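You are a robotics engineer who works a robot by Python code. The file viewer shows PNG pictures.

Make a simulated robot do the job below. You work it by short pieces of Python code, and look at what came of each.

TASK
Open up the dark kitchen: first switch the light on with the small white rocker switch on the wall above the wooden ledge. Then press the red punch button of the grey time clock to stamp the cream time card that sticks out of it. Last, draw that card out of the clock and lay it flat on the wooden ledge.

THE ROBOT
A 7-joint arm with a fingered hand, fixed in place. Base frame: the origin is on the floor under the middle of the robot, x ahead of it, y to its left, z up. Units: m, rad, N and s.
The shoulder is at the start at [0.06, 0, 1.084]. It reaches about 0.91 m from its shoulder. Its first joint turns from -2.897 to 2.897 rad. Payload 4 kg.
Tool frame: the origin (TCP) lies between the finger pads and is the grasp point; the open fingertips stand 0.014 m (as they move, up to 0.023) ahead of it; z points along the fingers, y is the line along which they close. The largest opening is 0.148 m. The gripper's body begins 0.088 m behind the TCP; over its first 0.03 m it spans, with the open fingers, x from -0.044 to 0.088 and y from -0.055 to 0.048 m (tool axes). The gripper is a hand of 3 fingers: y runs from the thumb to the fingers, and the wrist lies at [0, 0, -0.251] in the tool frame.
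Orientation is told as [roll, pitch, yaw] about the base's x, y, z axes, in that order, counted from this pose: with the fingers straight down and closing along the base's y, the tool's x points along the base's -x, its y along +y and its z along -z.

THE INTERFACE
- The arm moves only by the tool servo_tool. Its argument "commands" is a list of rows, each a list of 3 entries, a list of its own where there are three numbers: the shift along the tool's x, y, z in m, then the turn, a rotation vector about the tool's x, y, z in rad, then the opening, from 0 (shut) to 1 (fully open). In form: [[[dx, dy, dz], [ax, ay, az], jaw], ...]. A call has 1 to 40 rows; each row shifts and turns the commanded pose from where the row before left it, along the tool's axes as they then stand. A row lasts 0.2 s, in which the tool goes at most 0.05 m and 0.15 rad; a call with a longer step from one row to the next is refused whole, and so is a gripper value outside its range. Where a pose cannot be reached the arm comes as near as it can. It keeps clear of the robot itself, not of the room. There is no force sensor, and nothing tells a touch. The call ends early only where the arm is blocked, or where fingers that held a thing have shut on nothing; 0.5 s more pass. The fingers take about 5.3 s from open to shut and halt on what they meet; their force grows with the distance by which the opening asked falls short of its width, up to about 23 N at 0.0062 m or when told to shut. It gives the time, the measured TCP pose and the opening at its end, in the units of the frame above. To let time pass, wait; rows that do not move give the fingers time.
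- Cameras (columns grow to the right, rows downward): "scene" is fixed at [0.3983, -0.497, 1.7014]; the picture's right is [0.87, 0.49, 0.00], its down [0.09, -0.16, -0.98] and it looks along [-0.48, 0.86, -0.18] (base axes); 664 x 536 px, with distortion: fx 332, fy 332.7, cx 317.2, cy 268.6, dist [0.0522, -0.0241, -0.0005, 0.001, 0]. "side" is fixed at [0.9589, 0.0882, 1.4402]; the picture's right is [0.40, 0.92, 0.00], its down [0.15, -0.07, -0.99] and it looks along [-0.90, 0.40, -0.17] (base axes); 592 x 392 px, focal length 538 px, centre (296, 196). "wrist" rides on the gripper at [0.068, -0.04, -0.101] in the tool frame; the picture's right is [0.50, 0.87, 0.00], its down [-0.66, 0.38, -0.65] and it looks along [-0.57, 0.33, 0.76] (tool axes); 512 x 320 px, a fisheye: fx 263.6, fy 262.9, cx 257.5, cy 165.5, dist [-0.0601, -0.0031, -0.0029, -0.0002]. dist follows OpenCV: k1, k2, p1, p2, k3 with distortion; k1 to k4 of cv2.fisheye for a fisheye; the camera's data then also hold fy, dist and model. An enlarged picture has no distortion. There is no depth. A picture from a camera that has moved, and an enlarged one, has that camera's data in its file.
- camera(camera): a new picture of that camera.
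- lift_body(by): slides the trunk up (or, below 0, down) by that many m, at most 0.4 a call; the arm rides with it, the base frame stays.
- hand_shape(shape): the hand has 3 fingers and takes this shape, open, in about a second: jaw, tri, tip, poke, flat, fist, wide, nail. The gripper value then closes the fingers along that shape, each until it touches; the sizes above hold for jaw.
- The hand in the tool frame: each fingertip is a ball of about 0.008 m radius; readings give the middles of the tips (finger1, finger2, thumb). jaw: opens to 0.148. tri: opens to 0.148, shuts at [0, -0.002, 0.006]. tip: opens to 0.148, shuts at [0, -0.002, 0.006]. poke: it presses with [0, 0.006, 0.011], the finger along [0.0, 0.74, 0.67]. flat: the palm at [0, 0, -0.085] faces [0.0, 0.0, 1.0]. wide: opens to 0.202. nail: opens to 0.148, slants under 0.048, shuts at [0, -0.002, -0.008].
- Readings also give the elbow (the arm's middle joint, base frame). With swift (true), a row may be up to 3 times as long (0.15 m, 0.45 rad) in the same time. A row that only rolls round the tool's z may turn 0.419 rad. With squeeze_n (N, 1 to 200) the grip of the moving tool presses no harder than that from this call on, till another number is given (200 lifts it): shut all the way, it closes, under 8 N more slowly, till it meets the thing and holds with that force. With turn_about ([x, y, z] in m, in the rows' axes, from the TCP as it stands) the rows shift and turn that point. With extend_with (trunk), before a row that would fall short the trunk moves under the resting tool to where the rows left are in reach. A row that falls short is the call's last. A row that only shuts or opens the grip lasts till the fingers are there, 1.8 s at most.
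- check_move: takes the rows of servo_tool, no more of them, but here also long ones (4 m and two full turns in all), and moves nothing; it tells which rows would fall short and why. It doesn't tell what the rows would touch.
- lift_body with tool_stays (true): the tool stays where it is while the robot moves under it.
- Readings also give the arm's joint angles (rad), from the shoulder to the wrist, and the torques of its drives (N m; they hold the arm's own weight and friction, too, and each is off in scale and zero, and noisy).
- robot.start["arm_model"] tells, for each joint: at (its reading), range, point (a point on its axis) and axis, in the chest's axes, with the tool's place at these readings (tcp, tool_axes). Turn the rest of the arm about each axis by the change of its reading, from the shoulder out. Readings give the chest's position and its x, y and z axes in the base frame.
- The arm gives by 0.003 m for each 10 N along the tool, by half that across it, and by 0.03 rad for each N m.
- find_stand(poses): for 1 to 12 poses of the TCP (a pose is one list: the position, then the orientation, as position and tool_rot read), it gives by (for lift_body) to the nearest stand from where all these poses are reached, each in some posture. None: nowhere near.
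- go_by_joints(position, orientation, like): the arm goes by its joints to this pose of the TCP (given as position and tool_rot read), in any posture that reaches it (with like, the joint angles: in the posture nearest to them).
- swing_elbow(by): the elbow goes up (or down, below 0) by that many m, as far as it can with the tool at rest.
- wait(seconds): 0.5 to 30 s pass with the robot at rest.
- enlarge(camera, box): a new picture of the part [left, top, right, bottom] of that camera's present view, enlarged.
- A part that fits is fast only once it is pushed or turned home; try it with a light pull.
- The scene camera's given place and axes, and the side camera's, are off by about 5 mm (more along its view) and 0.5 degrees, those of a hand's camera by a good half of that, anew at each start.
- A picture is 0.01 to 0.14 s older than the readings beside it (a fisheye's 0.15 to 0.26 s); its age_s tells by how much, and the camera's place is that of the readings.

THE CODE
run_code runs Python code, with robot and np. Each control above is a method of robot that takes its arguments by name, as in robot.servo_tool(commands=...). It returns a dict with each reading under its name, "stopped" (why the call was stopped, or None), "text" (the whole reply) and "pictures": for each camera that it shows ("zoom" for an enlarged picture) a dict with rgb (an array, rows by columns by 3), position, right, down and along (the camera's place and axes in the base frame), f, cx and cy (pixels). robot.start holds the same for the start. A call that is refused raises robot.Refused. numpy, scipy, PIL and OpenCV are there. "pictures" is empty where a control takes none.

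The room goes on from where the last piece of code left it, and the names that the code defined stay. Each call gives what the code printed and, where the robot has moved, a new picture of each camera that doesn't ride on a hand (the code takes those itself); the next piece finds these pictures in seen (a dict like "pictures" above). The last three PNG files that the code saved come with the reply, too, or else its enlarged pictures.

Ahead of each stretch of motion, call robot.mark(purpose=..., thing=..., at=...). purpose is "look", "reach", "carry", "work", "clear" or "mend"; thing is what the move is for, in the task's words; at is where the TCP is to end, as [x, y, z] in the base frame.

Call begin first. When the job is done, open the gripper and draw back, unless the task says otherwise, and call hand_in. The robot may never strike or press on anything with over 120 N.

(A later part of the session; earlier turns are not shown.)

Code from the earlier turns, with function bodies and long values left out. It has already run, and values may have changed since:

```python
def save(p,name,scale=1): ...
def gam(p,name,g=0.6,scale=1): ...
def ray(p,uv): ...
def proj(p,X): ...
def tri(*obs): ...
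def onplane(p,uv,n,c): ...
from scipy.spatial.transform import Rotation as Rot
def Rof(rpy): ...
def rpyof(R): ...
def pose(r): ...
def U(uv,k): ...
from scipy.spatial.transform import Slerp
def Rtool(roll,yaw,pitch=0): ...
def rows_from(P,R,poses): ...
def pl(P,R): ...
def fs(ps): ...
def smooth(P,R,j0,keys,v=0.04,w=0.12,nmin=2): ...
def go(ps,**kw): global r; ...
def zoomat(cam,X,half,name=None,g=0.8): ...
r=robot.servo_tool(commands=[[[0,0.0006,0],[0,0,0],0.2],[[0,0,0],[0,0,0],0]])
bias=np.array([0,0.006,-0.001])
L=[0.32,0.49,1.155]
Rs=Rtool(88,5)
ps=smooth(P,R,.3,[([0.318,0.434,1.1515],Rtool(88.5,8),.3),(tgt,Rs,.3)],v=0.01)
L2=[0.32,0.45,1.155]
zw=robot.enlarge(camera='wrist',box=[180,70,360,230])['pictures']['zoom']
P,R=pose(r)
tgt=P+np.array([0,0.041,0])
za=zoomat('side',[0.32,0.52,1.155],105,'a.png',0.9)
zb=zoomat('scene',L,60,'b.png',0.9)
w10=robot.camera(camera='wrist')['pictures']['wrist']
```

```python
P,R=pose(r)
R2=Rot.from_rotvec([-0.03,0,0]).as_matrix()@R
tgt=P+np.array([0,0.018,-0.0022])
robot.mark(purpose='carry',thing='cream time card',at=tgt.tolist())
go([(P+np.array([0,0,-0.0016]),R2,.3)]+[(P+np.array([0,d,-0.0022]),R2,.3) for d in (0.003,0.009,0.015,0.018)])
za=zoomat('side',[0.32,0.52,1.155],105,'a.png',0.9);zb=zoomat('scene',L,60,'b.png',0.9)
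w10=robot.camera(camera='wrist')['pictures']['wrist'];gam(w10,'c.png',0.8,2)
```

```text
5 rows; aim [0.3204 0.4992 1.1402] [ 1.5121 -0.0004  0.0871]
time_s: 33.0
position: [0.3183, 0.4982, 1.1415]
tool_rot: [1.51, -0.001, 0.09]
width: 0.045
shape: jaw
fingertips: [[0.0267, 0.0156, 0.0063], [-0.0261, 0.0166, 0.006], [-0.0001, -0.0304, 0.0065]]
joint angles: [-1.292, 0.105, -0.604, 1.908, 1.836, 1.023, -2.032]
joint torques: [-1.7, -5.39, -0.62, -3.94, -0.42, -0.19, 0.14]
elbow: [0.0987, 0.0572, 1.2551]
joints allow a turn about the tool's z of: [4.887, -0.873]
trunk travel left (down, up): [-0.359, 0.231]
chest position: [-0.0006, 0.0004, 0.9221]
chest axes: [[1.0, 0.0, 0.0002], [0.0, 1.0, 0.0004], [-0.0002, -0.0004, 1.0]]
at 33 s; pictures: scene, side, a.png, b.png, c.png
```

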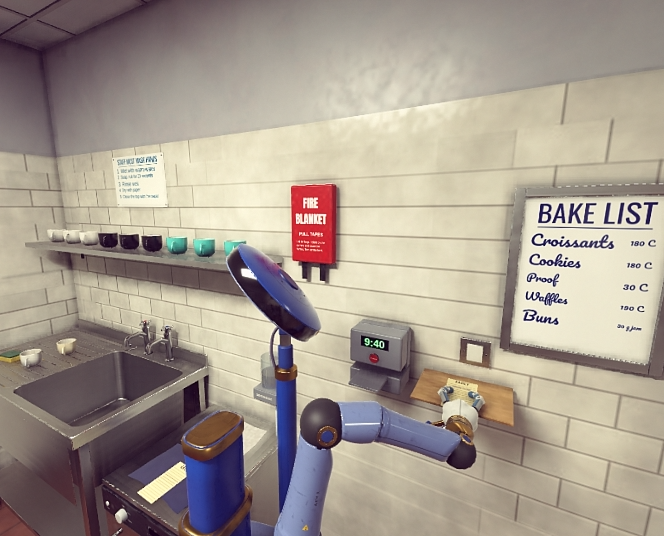

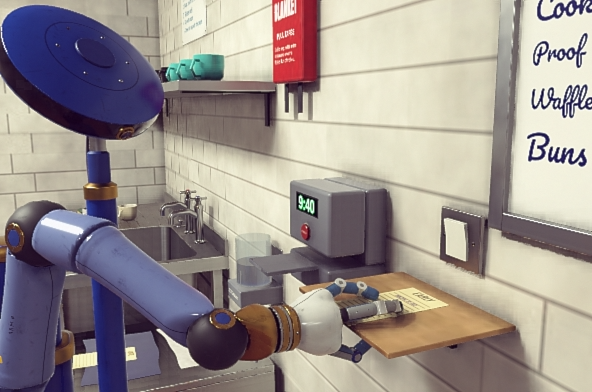

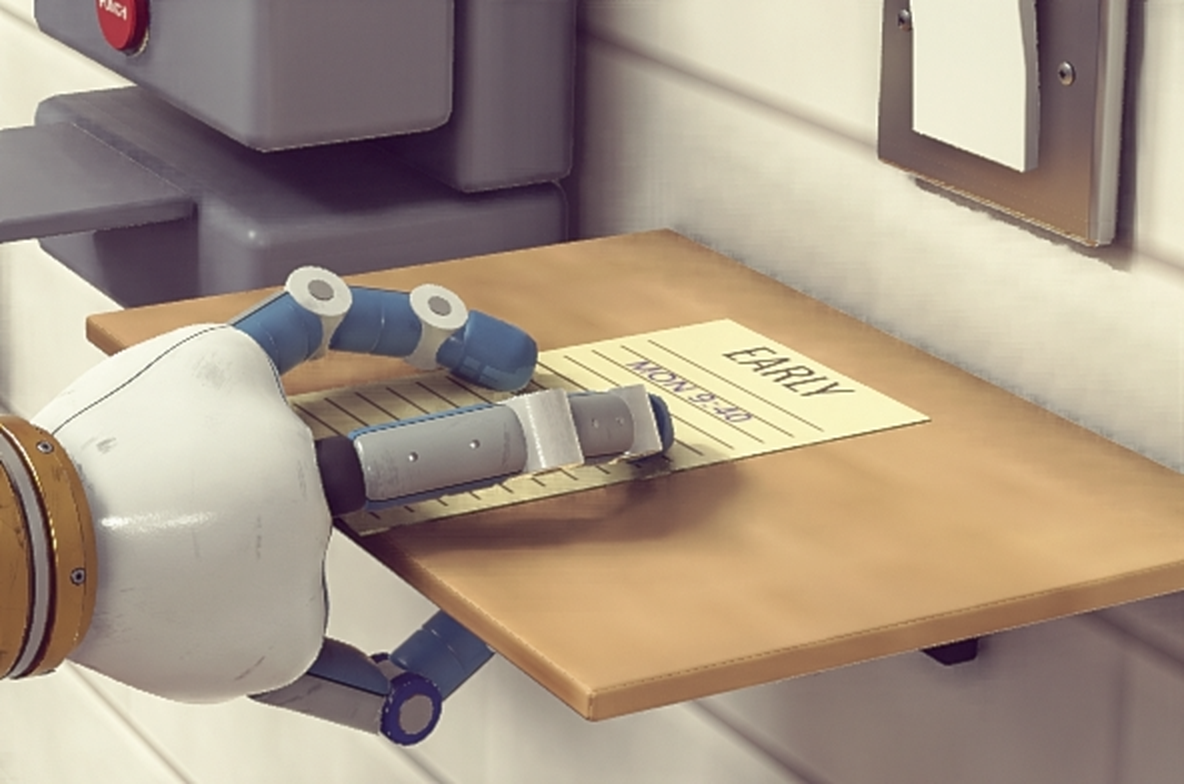

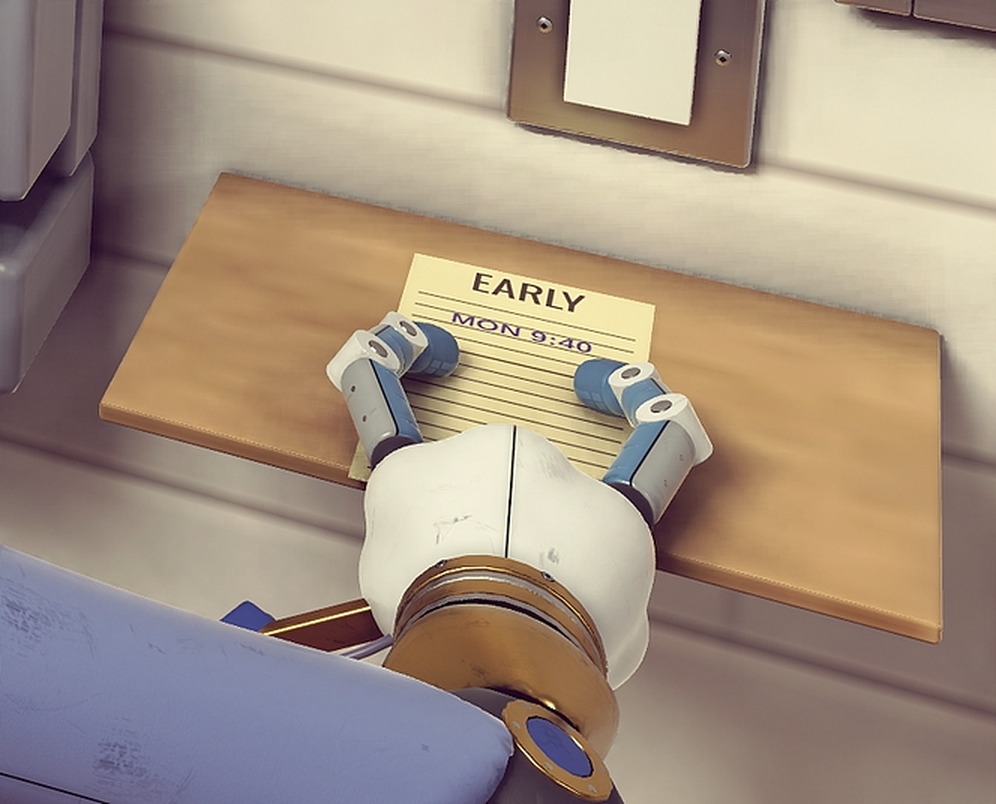

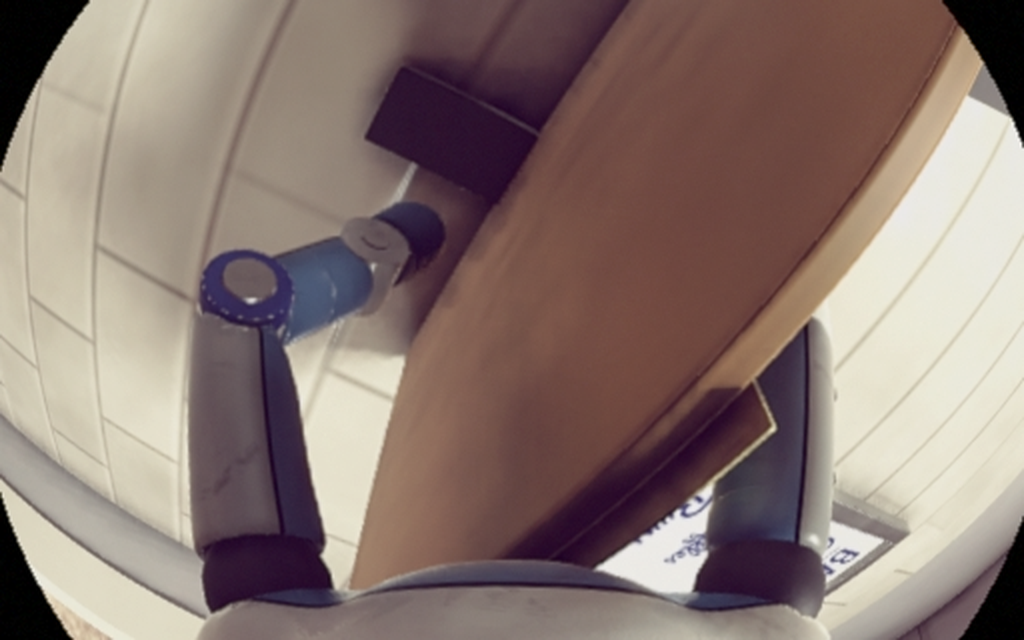

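```python
for nm,a,b in [('card br',(930,420),(655,305)),('card bl',(729,319),(414,253)),('f1',(500,354),(431,350))]:
    print(nm,*tri((za,U(a,2)),(zb,U(b,1.5))))
print('fr',onplane(za,U((362,534),2),[0,0,1],1.1495),'fl',onplane(zb,U((348,476),1.5),[0,0,1],1.1495))
P,R=pose(r)
F1=tri((za,U((500,354),2)),(zb,U((431,350),1.5)))[0]
print('palm centre',F1+R@(np.array([0,0.008,-0.085])-np.array(r['fingertips'][0])),P+bias+R@np.array([0,0.008,-0.085]))
z=zoomat('side',[0.34,0.43,1.15],40,'a.png',0.6)
```

```text
card br [0.3591 0.5984 1.1499] [0.0002403015839513929, 0.0002403015839517004]
card bl [0.2731 0.5971 1.1496] [0.0003699194143340104, 0.0003699194143344817]
f1 [0.2914 0.5092 1.158 ] [0.0003152165754492209, 0.0003152165754493137]
fr [0.3635 0.4267 1.1495] fl [0.2773 0.4256 1.1495]
palm centre [0.3262 0.4203 1.156 ] [0.3259 0.4202 1.1536]
at 33 s; pictures: a.png
```

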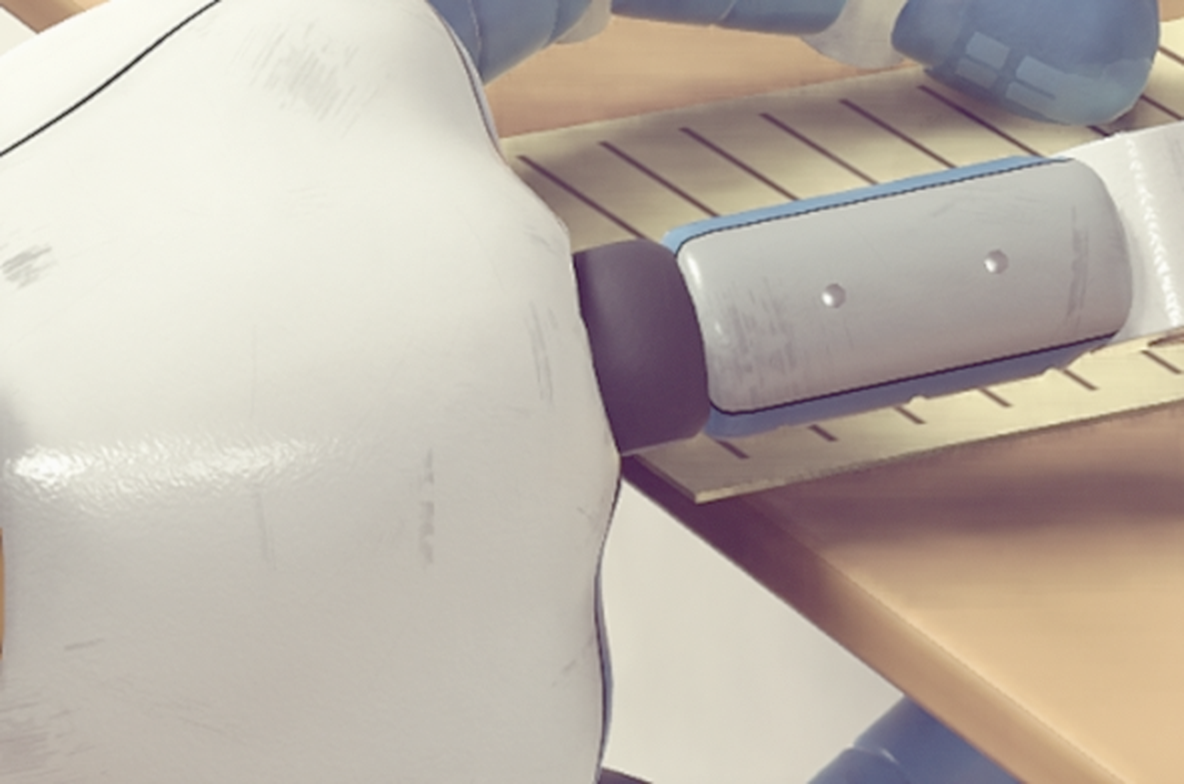

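```python
P,R=pose(r)
R3=Rtool(87,1)
sl=Slerp([0,1],Rot.from_matrix([R,R3]))
tgt=P+np.array([0,0.0105,0])
robot.mark(purpose='carry',thing='cream time card',at=tgt.tolist())
go([(P+(tgt-P)*k,sl(min(1,k*1.3)).as_matrix(),.3) for k in (0.25,0.55,0.82,1.0)])
P,R=pose(r)
out=np.array([0.325,0.325,1.16])
robot.mark(purpose='clear',thing='cream time card',at=out.tolist())
up=[(P+np.array([0,0,0.004]),R,.36),(P+np.array([0,-0.001,0.007]),R,.42)]
ps=up+smooth(up[-1][0],R,.42,[([0.32,0.40,1.152],R,.8),(out,R,1)],v=0.018)+[(out,R,1)]
go(ps)
za=zoomat('side',[0.32,0.52,1.175],125,'a.png',0.9);zb=zoomat('scene',[0.25,0.52,1.18],95,'b.png',0.9)
w11=robot.camera(camera='wrist')['pictures']['wrist'];gam(w11,'c.png',0.8,2)
```

```text
4 rows; aim [0.3183 0.5087 1.1415] [1.5184 0.     0.0175]
time_s: 34.1
position: [0.3187, 0.5088, 1.1403]
tool_rot: [1.52, -0.001, 0.017]
width: 0.0444
shape: jaw
fingertips: [[0.0263, 0.0162, 0.0055], [-0.0261, 0.0166, 0.006], [-0.0001, -0.0304, 0.0065]]
joint angles: [-1.326, 0.082, -0.576, 1.936, 1.915, 0.906, -2.087]
joint torques: [-1.93, -4.95, -0.39, -2.87, -0.63, -0.47, 0.17]
elbow: [0.0937, 0.0523, 1.2585]
joints allow a turn about the tool's z of: [5.061, -0.873]
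trunk travel left (down, up): [-0.359, 0.231]
chest position: [0.0003, -0.001, 0.9233]
chest axes: [[1.0, -0.0001, 0.0003], [0.0001, 1.0, 0.0007], [-0.0003, -0.0007, 1.0]]
16 rows; aim [0.325 0.325 1.16 ] [ 1.52  -0.001  0.017]
time_s: 37.8
position: [0.3245, 0.3245, 1.1586]
tool_rot: [1.515, 0.002, 0.015]
width: 0.1479
shape: jaw
fingertips: [[0.0714, 0.0411, 0.0061], [-0.0713, 0.0408, 0.0062], [-0.0008, -0.0827, 0.006]]
joint angles: [-1.189, -0.311, -0.75, 2.166, 1.491, 1.058, -1.948]
joint torques: [-1.01, -2.55, 0.31, -6.05, 0.77, 0.39, 0.15]
elbow: [0.0565, -0.0814, 1.2513]
joints allow a turn about the tool's z of: [4.887, -1.047]
trunk travel left (down, up): [-0.359, 0.231]
chest position: [0.0004, 0.0002, 0.9223]
chest axes: [[1.0, 0.0, 0.0], [0.0, 1.0, -0.0001], [0.0, 0.0001, 1.0]]
at 38 s; pictures: scene, side, a.png, b.png, c.png
```

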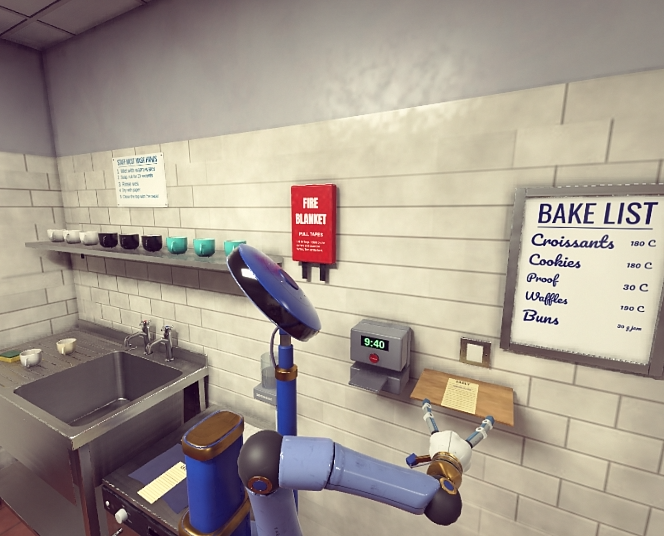

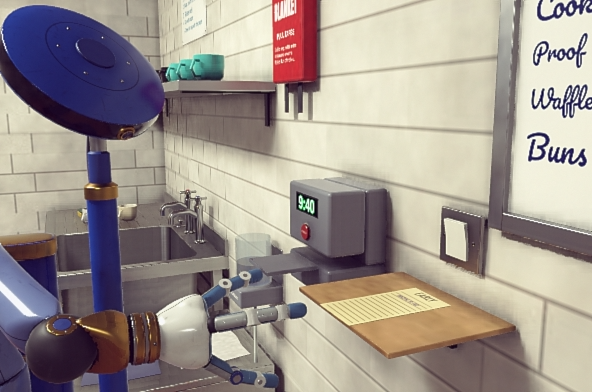

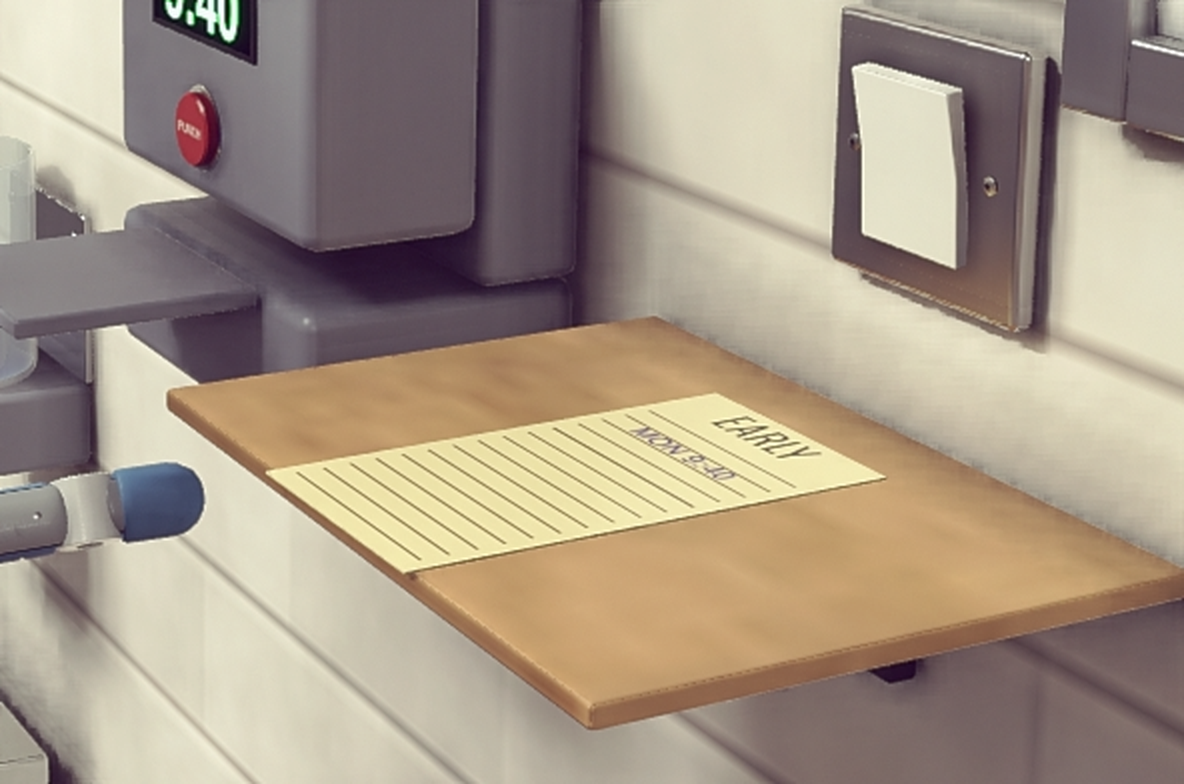

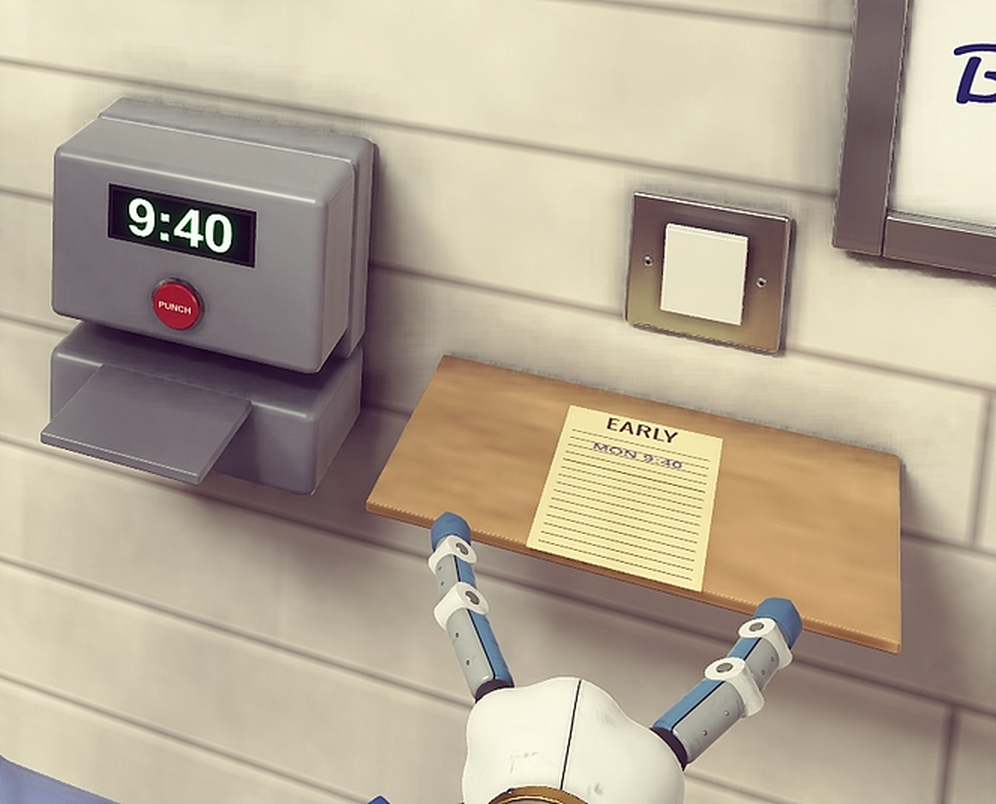

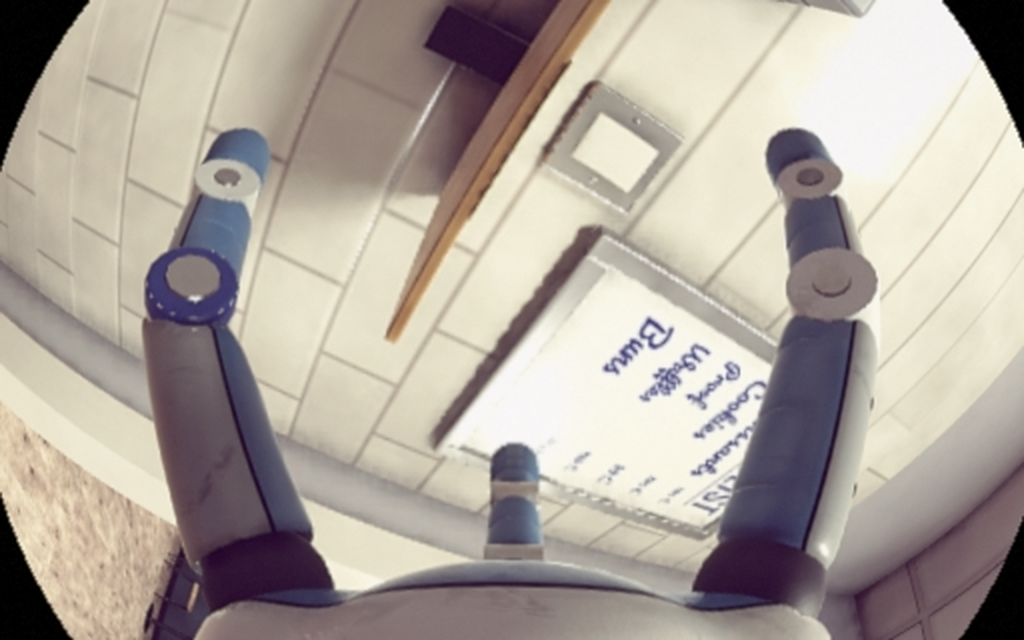

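```python
for nm,a,b in [('fl',(265,470),(526,546)),('fr',(403,573),(701,591)),('bl',(717,393),(570,405)),('br',(886,477),(722,438)),('ledge fr',(590,705),(899,642))]:
    print(nm,*tri((za,U(a,2)),(zb,U(b,1.5))))
```

```text
fl [0.2781 0.4268 1.1502] [2.7992626927589465e-05, 2.7992626927216825e-05]
fr [0.3637 0.4282 1.15  ] [0.0006771522629951301, 0.0006771522629949211]
bl [0.2751 0.5997 1.1498] [0.00025289608544408525, 0.00025289608544421953]
br [0.3607 0.6009 1.1501] [0.0001978099197582644, 0.00019780991975873203]
ledge fr [0.4524 0.4322 1.1489] [0.0007808261349543115, 0.0007808261349540721]
at 38 s; pictures: none, as the robot has not moved
```

Request:
hand_in()

```text
Handed in.
```

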